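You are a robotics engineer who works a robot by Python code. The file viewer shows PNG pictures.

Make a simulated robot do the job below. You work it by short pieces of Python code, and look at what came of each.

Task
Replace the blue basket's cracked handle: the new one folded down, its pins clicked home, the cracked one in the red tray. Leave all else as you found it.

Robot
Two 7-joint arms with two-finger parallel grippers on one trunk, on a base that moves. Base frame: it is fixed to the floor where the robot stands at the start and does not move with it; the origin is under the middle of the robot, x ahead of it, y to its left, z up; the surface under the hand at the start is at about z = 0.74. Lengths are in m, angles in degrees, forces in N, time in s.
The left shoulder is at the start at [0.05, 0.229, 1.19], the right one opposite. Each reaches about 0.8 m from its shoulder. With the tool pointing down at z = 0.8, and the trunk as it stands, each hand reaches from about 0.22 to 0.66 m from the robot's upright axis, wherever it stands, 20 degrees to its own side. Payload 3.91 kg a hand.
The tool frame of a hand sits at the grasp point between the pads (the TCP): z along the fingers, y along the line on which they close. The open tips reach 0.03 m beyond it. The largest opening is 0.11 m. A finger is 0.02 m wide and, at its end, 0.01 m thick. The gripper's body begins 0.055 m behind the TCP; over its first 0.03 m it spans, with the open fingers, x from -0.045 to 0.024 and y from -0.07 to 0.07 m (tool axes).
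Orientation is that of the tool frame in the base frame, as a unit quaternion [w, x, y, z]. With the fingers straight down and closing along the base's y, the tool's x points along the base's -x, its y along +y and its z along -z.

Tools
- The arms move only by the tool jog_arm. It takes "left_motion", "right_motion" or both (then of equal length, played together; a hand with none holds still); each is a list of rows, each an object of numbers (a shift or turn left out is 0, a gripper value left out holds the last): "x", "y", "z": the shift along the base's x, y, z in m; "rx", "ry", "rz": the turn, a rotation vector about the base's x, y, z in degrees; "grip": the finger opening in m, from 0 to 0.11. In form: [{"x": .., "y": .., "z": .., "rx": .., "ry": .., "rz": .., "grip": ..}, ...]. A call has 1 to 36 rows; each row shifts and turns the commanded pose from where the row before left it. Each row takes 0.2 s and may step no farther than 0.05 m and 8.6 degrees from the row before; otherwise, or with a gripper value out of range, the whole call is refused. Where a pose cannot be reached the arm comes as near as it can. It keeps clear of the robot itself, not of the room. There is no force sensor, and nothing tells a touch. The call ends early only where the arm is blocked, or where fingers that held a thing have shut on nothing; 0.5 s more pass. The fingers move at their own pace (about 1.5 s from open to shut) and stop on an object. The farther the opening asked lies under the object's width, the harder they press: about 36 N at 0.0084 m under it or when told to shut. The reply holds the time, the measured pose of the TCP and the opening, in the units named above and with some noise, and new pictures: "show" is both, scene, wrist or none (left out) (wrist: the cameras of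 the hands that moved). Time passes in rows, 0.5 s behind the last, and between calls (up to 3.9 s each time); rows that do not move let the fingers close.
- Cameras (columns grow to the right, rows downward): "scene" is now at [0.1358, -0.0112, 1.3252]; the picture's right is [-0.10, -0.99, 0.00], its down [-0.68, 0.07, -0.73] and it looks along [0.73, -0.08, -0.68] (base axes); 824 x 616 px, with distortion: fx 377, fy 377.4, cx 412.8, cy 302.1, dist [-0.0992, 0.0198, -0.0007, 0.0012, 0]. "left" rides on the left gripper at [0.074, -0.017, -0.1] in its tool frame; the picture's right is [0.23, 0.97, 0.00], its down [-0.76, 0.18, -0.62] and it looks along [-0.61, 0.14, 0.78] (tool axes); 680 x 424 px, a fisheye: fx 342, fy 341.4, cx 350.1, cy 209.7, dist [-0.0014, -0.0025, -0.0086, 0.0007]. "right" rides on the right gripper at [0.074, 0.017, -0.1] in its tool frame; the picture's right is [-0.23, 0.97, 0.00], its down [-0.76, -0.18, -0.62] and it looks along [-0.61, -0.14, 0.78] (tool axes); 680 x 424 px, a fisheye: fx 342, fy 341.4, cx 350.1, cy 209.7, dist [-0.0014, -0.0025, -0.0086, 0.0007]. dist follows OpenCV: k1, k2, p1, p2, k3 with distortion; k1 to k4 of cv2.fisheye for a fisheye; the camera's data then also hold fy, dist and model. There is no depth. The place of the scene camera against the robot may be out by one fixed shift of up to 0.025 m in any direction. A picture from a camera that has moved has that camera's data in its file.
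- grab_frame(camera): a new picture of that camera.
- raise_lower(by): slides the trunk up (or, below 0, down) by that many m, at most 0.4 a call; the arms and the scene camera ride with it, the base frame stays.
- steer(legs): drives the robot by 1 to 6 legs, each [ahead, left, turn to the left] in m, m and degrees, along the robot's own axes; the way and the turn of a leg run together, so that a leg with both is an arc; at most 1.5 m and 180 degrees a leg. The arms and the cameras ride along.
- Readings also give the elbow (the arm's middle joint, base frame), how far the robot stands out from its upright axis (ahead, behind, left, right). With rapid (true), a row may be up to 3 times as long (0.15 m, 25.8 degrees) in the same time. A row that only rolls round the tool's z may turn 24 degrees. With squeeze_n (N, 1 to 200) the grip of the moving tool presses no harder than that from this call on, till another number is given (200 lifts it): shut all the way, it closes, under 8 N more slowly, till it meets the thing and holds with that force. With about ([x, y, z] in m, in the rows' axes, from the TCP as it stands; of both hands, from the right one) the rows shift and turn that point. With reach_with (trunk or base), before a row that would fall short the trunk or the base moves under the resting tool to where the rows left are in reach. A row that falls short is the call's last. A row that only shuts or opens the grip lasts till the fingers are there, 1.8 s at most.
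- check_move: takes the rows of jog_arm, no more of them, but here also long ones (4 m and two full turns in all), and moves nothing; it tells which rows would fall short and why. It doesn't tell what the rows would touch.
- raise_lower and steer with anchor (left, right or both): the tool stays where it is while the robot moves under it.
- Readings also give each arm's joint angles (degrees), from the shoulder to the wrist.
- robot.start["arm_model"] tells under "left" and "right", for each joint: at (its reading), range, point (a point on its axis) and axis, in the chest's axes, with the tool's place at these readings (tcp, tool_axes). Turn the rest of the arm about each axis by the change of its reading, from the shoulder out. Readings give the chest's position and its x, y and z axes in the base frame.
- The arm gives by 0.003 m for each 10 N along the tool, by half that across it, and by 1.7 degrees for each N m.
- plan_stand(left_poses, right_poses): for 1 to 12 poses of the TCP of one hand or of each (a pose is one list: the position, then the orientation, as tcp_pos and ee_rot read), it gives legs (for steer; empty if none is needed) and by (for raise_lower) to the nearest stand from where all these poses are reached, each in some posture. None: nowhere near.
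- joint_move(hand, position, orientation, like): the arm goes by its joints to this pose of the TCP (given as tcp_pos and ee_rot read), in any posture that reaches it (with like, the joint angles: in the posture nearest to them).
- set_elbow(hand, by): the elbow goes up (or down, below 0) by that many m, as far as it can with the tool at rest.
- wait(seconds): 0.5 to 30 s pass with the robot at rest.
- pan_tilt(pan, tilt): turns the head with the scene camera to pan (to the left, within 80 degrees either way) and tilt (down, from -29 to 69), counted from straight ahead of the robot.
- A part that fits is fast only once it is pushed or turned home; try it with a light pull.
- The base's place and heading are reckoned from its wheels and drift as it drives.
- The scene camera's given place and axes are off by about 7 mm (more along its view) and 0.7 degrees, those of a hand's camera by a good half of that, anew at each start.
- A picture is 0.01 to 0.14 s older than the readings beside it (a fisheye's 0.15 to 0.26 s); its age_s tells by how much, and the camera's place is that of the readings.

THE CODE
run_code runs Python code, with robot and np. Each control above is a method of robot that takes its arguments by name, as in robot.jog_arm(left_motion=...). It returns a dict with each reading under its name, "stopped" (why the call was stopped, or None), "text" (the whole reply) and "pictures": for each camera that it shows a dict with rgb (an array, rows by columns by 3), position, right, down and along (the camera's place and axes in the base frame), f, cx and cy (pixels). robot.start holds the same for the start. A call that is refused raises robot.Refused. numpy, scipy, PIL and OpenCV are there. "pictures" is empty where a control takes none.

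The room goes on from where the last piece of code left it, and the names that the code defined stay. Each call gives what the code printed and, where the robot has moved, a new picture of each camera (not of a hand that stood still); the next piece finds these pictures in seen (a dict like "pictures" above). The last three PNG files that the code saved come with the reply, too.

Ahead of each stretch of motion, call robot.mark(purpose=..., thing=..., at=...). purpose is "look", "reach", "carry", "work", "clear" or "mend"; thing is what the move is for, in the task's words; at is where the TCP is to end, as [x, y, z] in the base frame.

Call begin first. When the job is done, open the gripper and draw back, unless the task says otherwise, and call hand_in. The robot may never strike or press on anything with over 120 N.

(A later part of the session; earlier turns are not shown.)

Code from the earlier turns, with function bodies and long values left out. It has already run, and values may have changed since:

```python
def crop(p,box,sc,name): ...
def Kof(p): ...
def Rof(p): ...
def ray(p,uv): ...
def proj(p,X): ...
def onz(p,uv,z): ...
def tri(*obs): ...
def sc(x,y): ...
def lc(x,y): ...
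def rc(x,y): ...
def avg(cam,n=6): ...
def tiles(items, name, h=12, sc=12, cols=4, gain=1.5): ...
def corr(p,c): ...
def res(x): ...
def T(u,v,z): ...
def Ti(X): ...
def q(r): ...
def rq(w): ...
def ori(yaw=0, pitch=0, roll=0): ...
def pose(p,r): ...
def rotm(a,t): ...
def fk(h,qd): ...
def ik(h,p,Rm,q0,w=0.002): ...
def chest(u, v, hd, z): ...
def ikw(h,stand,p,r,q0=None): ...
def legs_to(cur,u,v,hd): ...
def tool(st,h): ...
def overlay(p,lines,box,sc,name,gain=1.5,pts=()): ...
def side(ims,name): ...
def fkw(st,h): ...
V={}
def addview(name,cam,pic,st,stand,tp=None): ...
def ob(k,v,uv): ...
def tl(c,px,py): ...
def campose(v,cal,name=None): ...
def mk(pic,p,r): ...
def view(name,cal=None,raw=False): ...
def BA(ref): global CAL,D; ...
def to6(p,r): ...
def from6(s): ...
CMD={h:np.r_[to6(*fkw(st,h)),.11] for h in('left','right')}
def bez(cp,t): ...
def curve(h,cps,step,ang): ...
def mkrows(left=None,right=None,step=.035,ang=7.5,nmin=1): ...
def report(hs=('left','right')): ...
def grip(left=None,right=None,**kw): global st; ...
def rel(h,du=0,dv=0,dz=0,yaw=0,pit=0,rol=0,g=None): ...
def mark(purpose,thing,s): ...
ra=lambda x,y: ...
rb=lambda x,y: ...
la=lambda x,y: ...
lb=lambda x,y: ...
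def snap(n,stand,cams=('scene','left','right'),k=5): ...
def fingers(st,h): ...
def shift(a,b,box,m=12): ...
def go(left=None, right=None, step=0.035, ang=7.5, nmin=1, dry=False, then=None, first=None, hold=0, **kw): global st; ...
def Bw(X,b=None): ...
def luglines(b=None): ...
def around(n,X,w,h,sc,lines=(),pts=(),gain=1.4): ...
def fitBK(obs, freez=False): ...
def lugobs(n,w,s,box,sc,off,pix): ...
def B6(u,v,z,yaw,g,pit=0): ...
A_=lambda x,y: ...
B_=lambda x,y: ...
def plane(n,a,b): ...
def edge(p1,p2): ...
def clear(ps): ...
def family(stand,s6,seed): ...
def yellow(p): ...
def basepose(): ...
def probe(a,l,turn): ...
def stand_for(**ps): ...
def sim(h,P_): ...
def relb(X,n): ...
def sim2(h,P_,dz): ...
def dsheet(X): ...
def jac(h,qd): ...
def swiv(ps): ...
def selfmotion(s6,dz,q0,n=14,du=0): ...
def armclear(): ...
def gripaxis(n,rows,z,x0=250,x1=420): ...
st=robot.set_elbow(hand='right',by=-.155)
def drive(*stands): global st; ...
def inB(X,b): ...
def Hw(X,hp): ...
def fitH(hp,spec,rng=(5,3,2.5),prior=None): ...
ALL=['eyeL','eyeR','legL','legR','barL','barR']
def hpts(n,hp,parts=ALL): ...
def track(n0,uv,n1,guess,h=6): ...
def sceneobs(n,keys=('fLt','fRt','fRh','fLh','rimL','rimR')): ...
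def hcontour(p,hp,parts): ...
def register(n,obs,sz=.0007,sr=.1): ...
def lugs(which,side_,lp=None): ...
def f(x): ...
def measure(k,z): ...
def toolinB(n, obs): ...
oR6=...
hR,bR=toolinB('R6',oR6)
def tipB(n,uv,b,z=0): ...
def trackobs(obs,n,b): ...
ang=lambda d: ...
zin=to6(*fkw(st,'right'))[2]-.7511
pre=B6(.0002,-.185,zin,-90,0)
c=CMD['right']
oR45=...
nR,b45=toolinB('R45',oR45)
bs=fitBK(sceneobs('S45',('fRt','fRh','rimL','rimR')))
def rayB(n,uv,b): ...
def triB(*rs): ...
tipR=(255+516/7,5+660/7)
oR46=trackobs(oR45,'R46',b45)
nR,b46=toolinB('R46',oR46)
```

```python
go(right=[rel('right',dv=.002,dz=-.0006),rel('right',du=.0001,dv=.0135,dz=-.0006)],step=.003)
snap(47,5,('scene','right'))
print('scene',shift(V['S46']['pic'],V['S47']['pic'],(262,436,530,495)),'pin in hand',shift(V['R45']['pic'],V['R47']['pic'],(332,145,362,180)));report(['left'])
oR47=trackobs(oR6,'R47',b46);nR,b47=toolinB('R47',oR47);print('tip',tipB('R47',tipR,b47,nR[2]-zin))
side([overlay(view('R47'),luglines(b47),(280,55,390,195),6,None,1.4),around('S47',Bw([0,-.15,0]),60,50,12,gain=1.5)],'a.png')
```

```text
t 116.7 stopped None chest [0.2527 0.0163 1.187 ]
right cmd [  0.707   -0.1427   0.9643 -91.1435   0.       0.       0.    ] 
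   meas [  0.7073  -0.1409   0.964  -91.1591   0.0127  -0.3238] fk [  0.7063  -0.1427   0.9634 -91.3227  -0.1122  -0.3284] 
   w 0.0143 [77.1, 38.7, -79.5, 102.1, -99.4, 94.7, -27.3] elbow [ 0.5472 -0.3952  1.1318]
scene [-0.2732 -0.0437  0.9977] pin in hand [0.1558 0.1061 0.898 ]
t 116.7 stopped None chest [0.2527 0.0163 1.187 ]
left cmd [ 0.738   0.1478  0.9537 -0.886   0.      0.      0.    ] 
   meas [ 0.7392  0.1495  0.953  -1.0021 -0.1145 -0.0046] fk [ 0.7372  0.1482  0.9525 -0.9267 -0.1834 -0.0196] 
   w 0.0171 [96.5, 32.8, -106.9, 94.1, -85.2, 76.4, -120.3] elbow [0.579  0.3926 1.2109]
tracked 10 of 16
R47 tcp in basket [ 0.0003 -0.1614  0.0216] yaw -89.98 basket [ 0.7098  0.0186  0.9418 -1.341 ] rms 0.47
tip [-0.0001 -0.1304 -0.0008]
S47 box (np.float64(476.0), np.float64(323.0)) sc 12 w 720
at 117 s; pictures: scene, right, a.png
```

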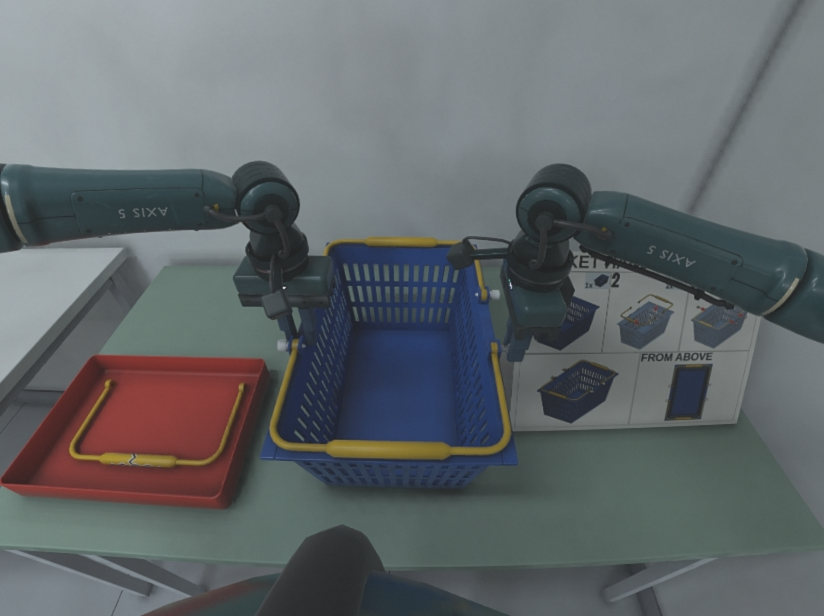

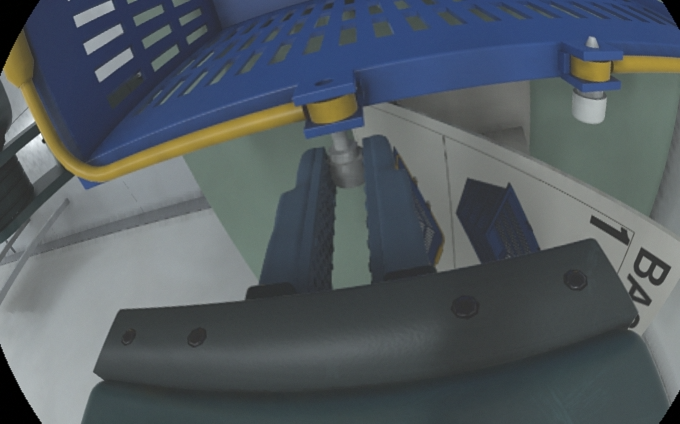

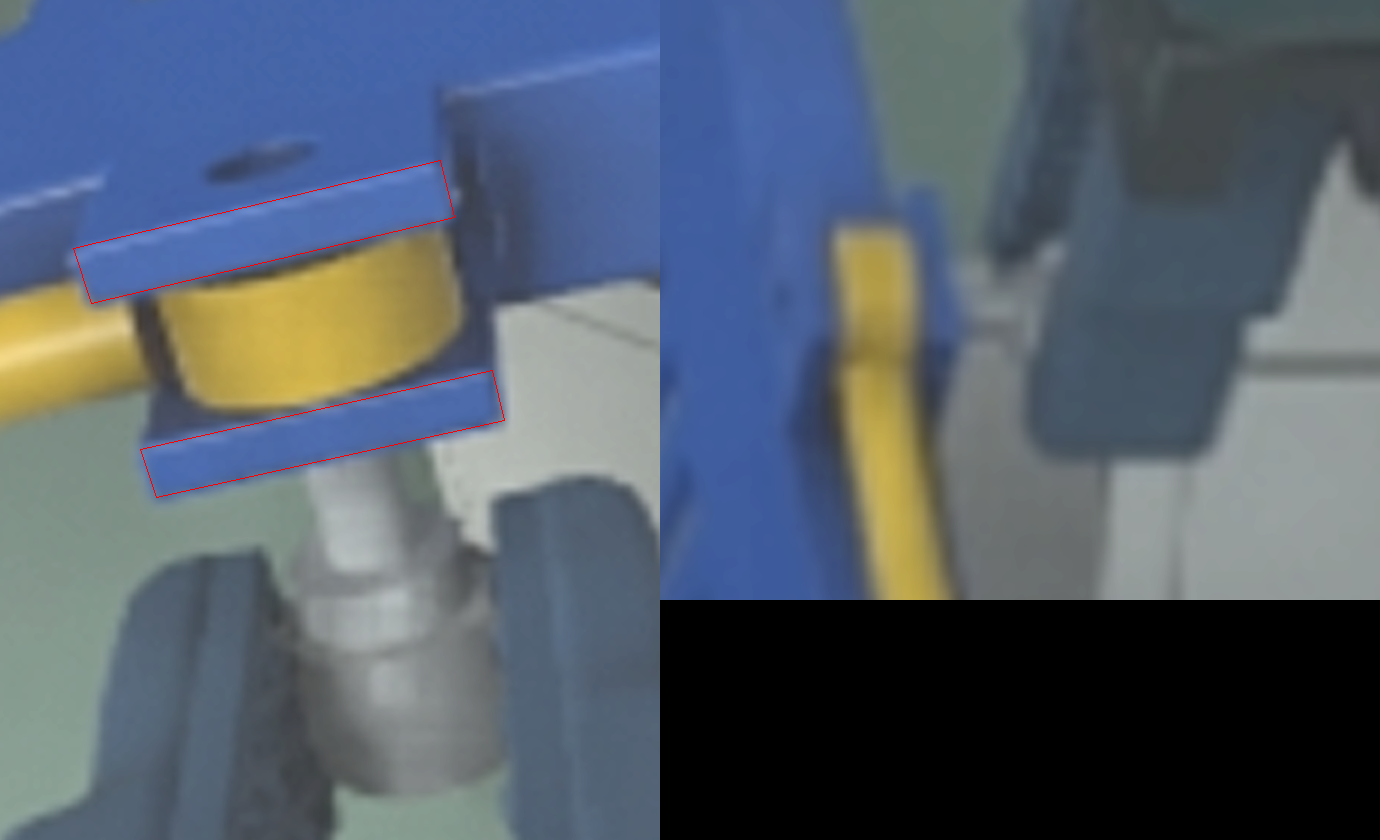

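```python
go(right=rel('right',du=.0003,dv=.012,dz=.0004),step=.003)
print('pin in hand',shift(V['R47']['pic'],avg('right',3),(332,160,362,192)))
go(right=rel('right',du=.0001,dv=.005),left=rel('left',dv=-.005),step=.002,hold=1)
snap(48,5,('scene','right'))
print('scene',shift(V['S46']['pic'],V['S48']['pic'],(262,436,530,495)),'pin in hand',shift(V['R47']['pic'],V['R48']['pic'],(332,160,362,192)),'lug vs home',shift(V['R6']['pic'],V['R48']['pic'],(280,115,368,150)))
side([overlay(view(n),[],(285,75,385,200),7,None,1.4) for n in('R48','R6')],'a.png')
```

```text
t 118.2 stopped None chest [0.2528 0.0161 1.187 ]
right cmd [  0.7073  -0.1307   0.9647 -91.1435   0.       0.       0.    ] 
   meas [  0.7067  -0.1346   0.9646 -91.4821  -0.0485  -0.8933] fk [  0.7061  -0.135    0.9646 -91.5469  -0.0341  -0.937 ] 
   w 0.0141 [77.4, 37.2, -79.7, 101.8, -99.7, 95.4, -25.9] elbow [ 0.5504 -0.3879  1.1347]
pin in hand [ 0.0452 -0.1279  0.9856]
t 119.3 stopped None chest [0.2526 0.0163 1.1869]
left cmd [ 0.738   0.1428  0.9537 -0.886   0.      0.      0.    ] 
   meas [ 0.7407  0.1511  0.9538 -1.1178 -0.2517  0.5636] fk [ 0.7391  0.149   0.9526 -1.0875 -0.0822  0.4746] 
   w 0.0173 [96.5, 32.5, -106.9, 93.6, -85.4, 76.8, -120.6] elbow [0.5783 0.3928 1.2133]
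right cmd [  0.7074  -0.1257   0.9647 -91.1435   0.       0.       0.    ] 
   meas [  0.7079  -0.1292   0.9656 -91.5665  -0.2055  -1.0616] fk [  0.7072  -0.1326   0.9646 -91.6448  -0.0547  -1.1763] 
   w 0.014 [77.5, 36.6, -79.8, 101.3, -99.8, 95.6, -25.7] elbow [ 0.5529 -0.3829  1.1356]
scene [-1.4736 -0.9514  0.9867] pin in hand [-0.0606 -0.2457  0.9562] lug vs home [0.4164 5.109  0.9683]
at 119 s; pictures: scene, right, a.png
```

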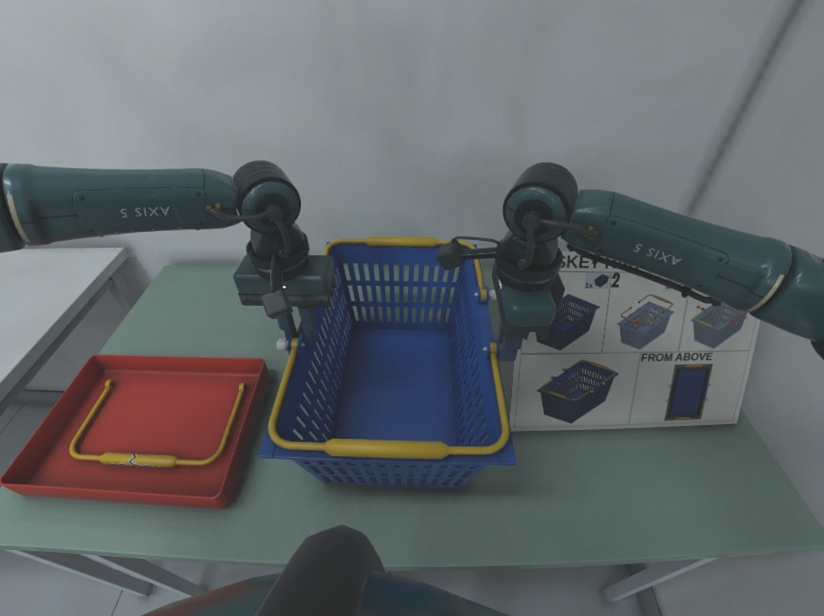

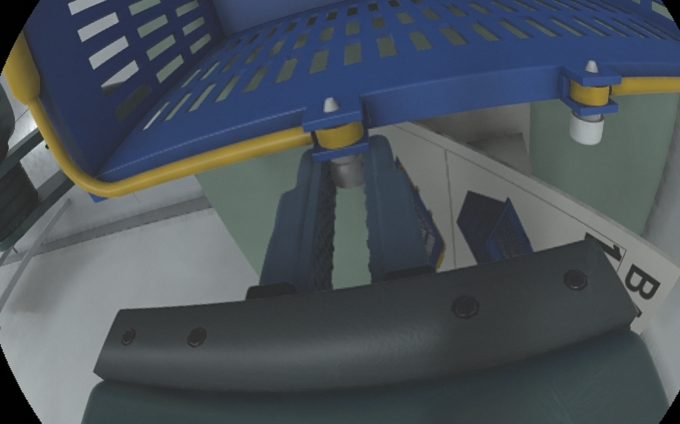

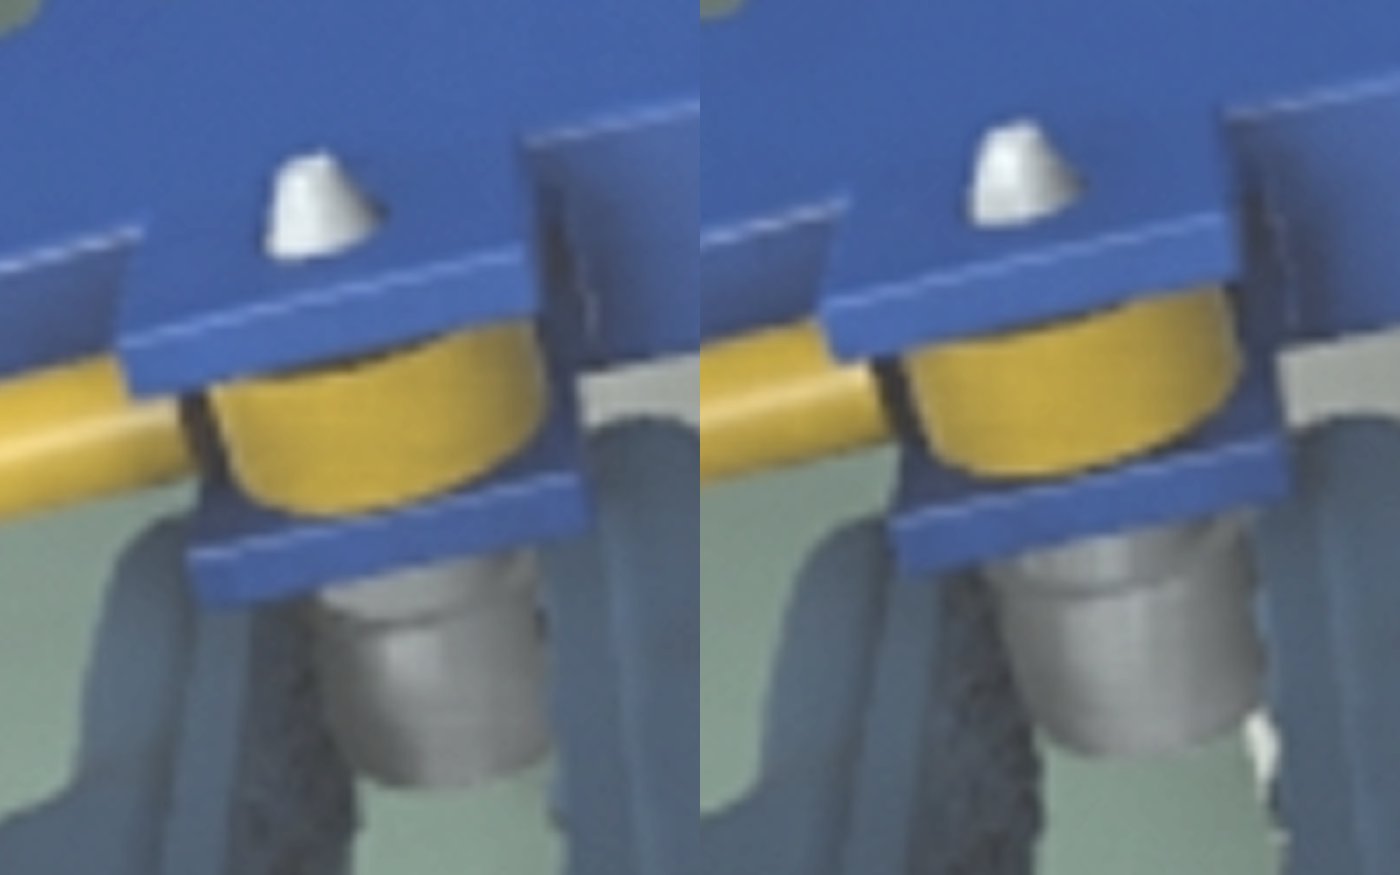

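```python
go(right=rel('right',du=-.0002,dv=-.0118),left=rel('left',dv=.006),step=.003,hold=1)
snap(49,5)
print('scene',shift(V['S46']['pic'],V['S49']['pic'],(262,436,530,495)),'pin in hand',shift(V['R48']['pic'],V['R49']['pic'],(332,160,362,192)),'lug vs pressed',shift(V['R48']['pic'],V['R49']['pic'],(280,120,368,155)))
side([overlay(view(n),[],(285,75,385,200),7,None,1.4) for n in('R49','R6')],'a.png')
```

```text
t 120.9 stopped None chest [0.2532 0.0162 1.1869]
left cmd [ 0.738   0.1488  0.9537 -0.886   0.      0.      0.    ] 
   meas [ 0.7389  0.1484  0.9542 -1.1162 -0.3391 -0.1281] fk [ 0.7382  0.1469  0.9531 -1.0933 -0.3828 -0.3022] 
   w 0.017 [96.4, 32.7, -106.6, 93.8, -84.9, 76.5, -120.7] elbow [0.5807 0.395  1.2111]
right cmd [  0.7072  -0.1375   0.9647 -91.1435   0.       0.       0.    ] 
   meas [  0.708   -0.1345   0.9652 -91.2446   0.0717   0.2461] fk [  0.707   -0.1359   0.9643 -91.3765   0.0683   0.1686] 
   w 0.0144 [77.1, 37.9, -79.3, 102.0, -99.4, 94.5, -26.6] elbow [ 0.5499 -0.3894  1.1349]
scene [ 0.9777 -0.4019  0.9871] pin in hand [-0.153   0.0018  0.9904] lug vs pressed [-0.182  -0.2068  0.9935]
at 121 s; pictures: scene, right, a.png
```

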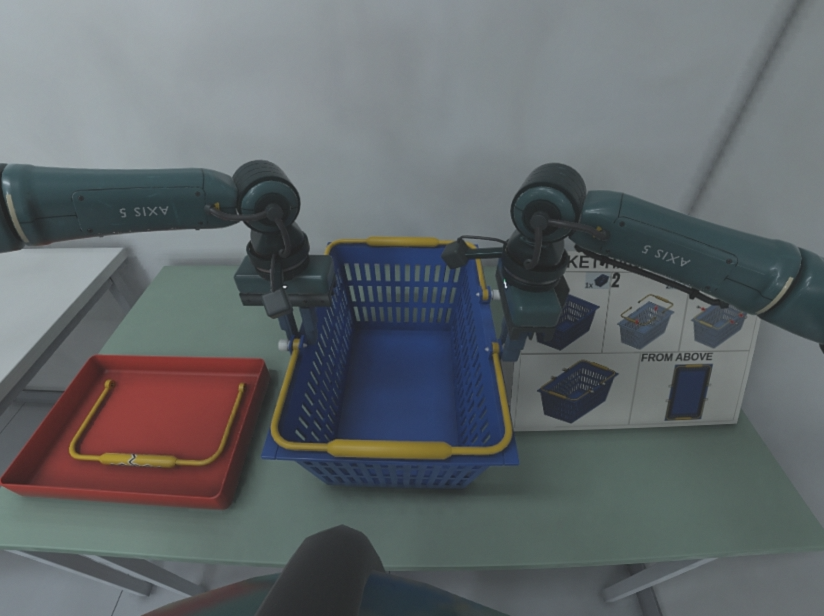

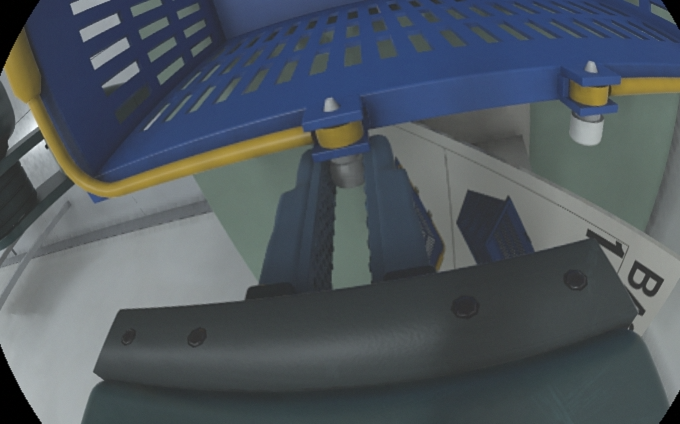

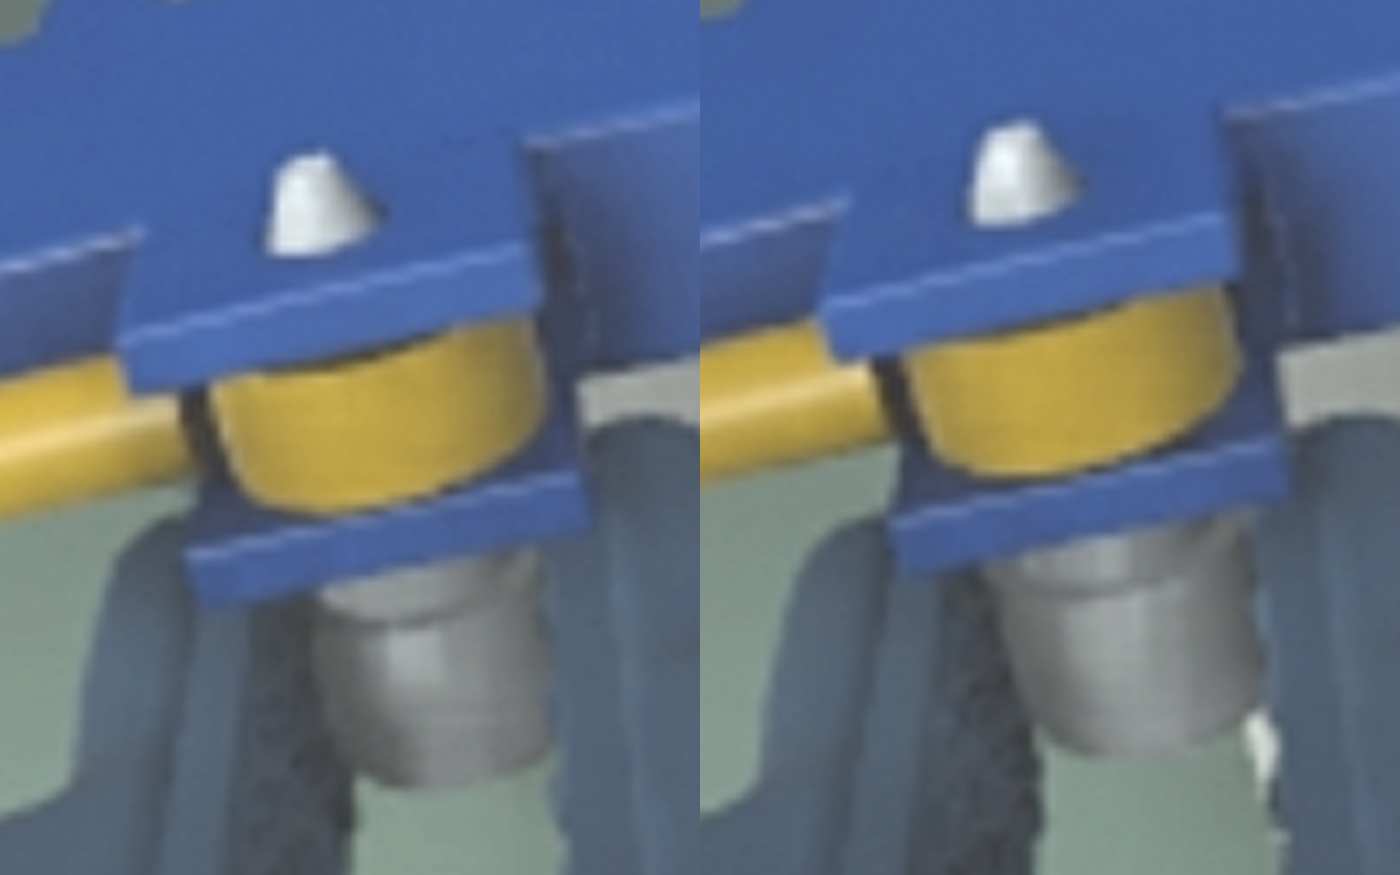

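```python
cl,cr=CMD['left'].copy(),CMD['right'].copy()
er=np.array([.68,-.14,1.09,cr[3],0,0,.08])
mark('clear',"the blue basket",er)
go(left=[[cl[0],cl[1],1.04,cl[3],0,0,.04],[.70,.18,1.09,cl[3],0,0,.08]],right=[[cr[0],cr[1]-.003,1.04,cr[3],0,0,.04],er],first=dict(left=.034,right=.034),step=.03)
snap(50,5)
BK=fitBK(sceneobs('S50',('fLt','fLh','fRt','fRh','rimL','rimR')))
fitH(np.r_[BK,0,0],{'S50':ALL})
for n,X,uv in sceneobs('S50',('pLh','pRh','pLt','pRt')): print('first',X,'now',tipB(n,uv,BK))
side([around('L50',Bw([0.05,.138,0]),90,170,5),around('R50',Bw([0.055,-.138,0]),200,100,5)],'a.png')
overlay(view('S50'),[],(0,225,560,525),2.6,'b.png',1.4)
```

```text
t 123.4 stopped None chest [0.2527 0.0162 1.1875]
left cmd [ 0.7    0.18   1.09  -0.886  0.     0.     0.08 ] 
   meas [ 0.7012  0.1832  1.0902 -0.7737  0.2388 -0.2193] fk [ 0.6999  0.1817  1.0894 -0.7884  0.2527 -0.2007] 
   w 0.0798 [111.4, 42.1, -100.6, 103.6, -73.9, 89.9, -120.0] elbow [0.5348 0.4365 1.2747]
right cmd [  0.68    -0.14     1.09   -91.1435   0.       0.       0.08  ] 
   meas [  0.6795  -0.1377   1.0902 -91.1591  -0.0841   0.0778] fk [  0.6792  -0.1397   1.0894 -91.2082  -0.1651  -0.0297] 
   w 0.08 [95.2, 40.0, -79.5, 106.3, -82.0, 102.2, -22.0] elbow [ 0.5495 -0.3978  1.2155]
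skip rimL 0.85
BK [ 0.7099  0.0165  0.9432 -1.2963] res [ 0.3  0.2 -0.1 -0.3 -0.2  0.  -0.1 -0.1  0.1  0.1  0. ]
handle [ 0.708   0.0161  0.9435 -1.2492  0.6065  0.1606] bias [0.4192] n [94] rms 0.20 eyes [0.7109 0.1471 0.9439] [ 0.7051 -0.1148  0.9432]
first [0.     0.1505 0.0002] now [-0.0007  0.1505 -0.    ]
first [-0.0003 -0.1506  0.0002] now [-0.0003 -0.1497 -0.    ]
first [ 0.0001  0.1212 -0.    ] now [ 0.0008  0.1216 -0.    ]
first [ 0.0001 -0.1215 -0.0001] now [-0.001  -0.1215 -0.    ]
L50 box (np.float64(255.0), np.float64(57.0)) sc 5 w 450
R50 box (np.float64(355.0), np.float64(-13.0)) sc 5 w 1000
at 123 s; pictures: scene, right, left, a.png, b.png
```

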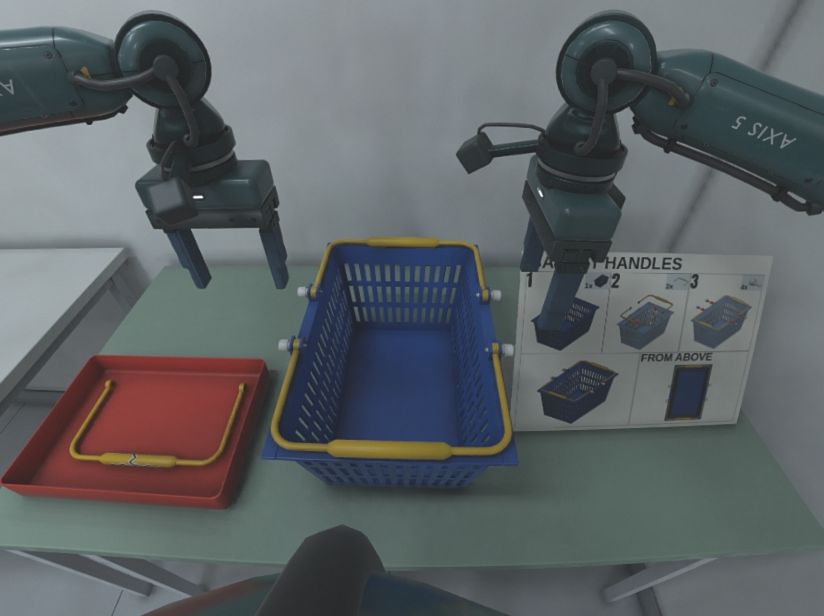

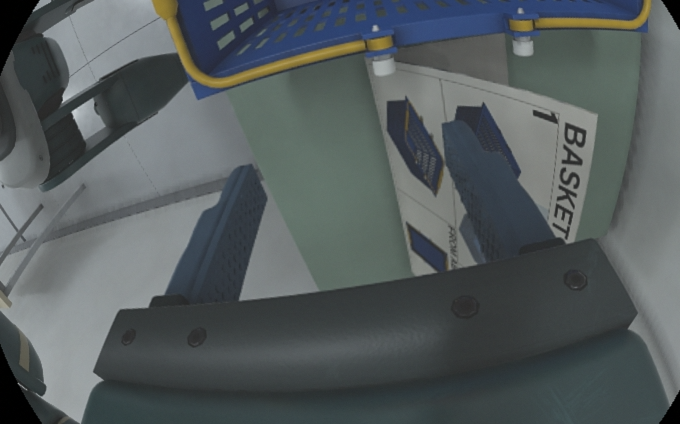

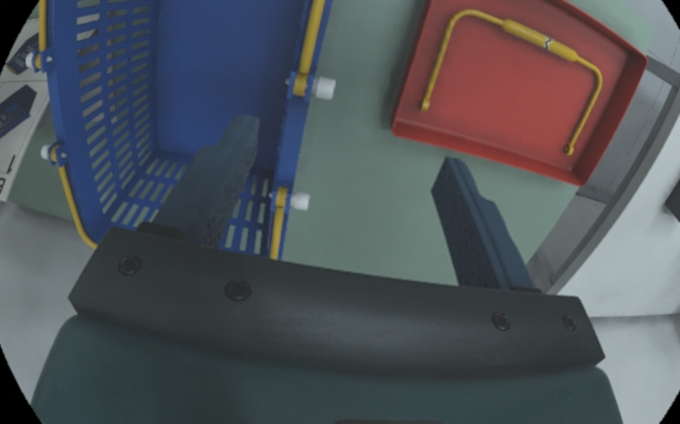

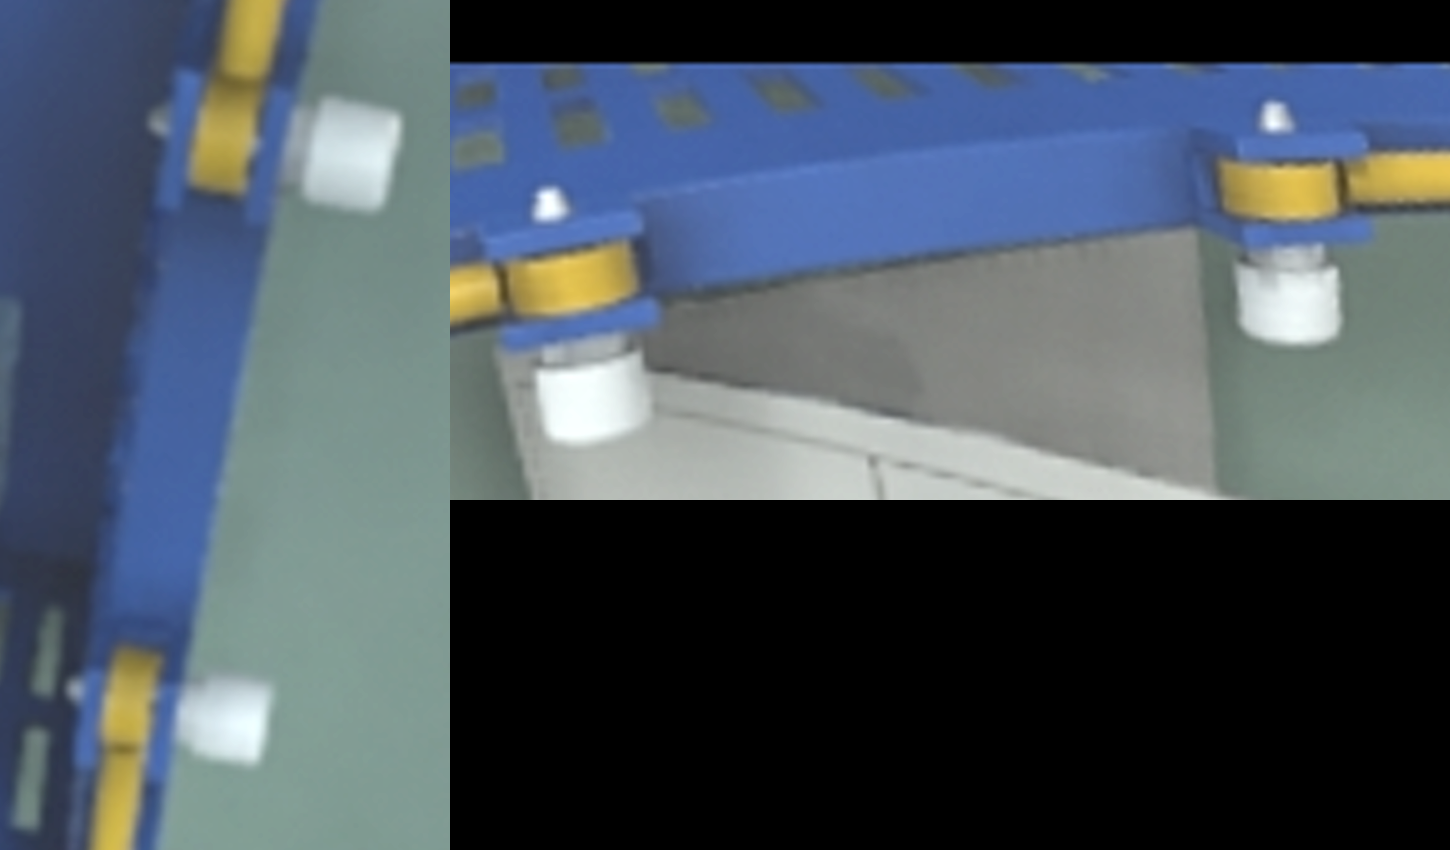

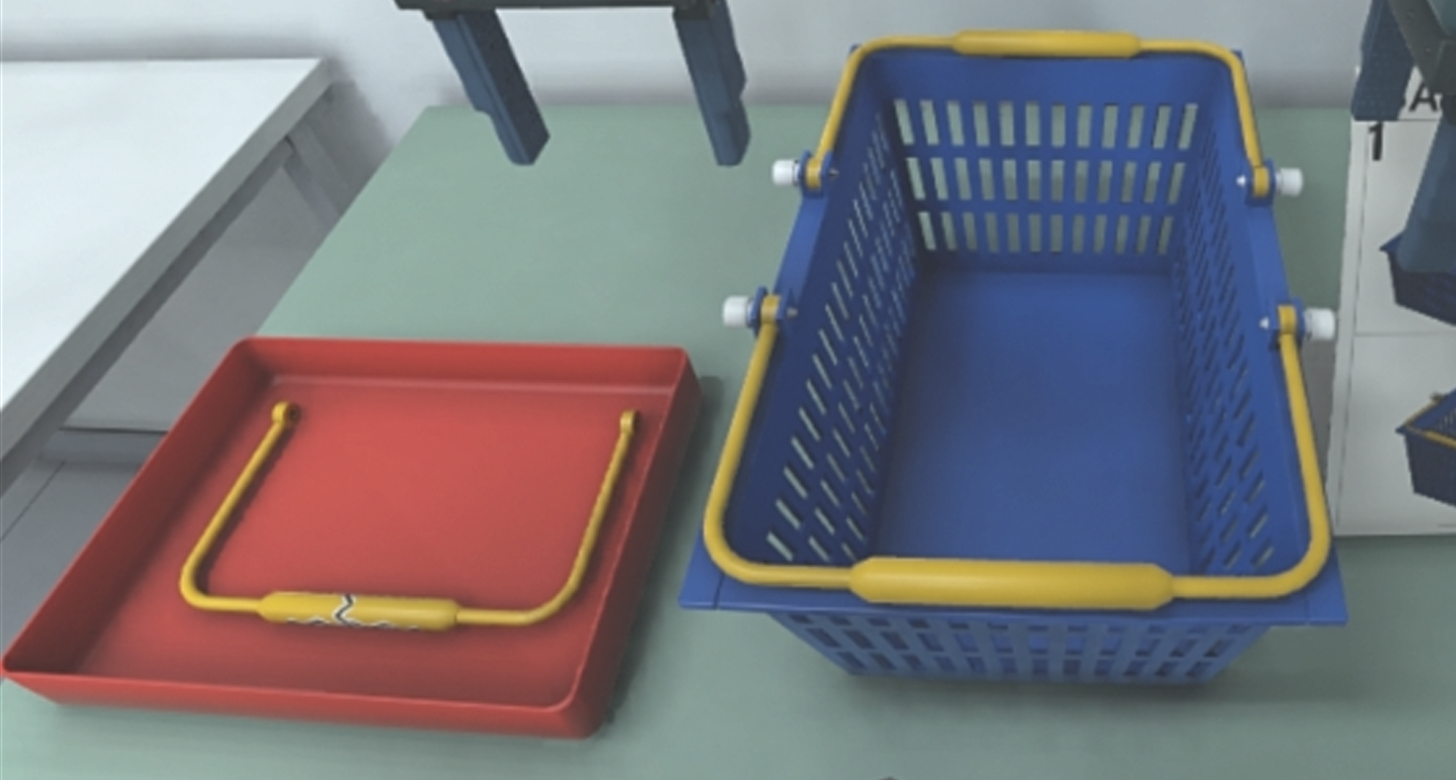

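Request:
hand_in()

```text
Handed in.
```

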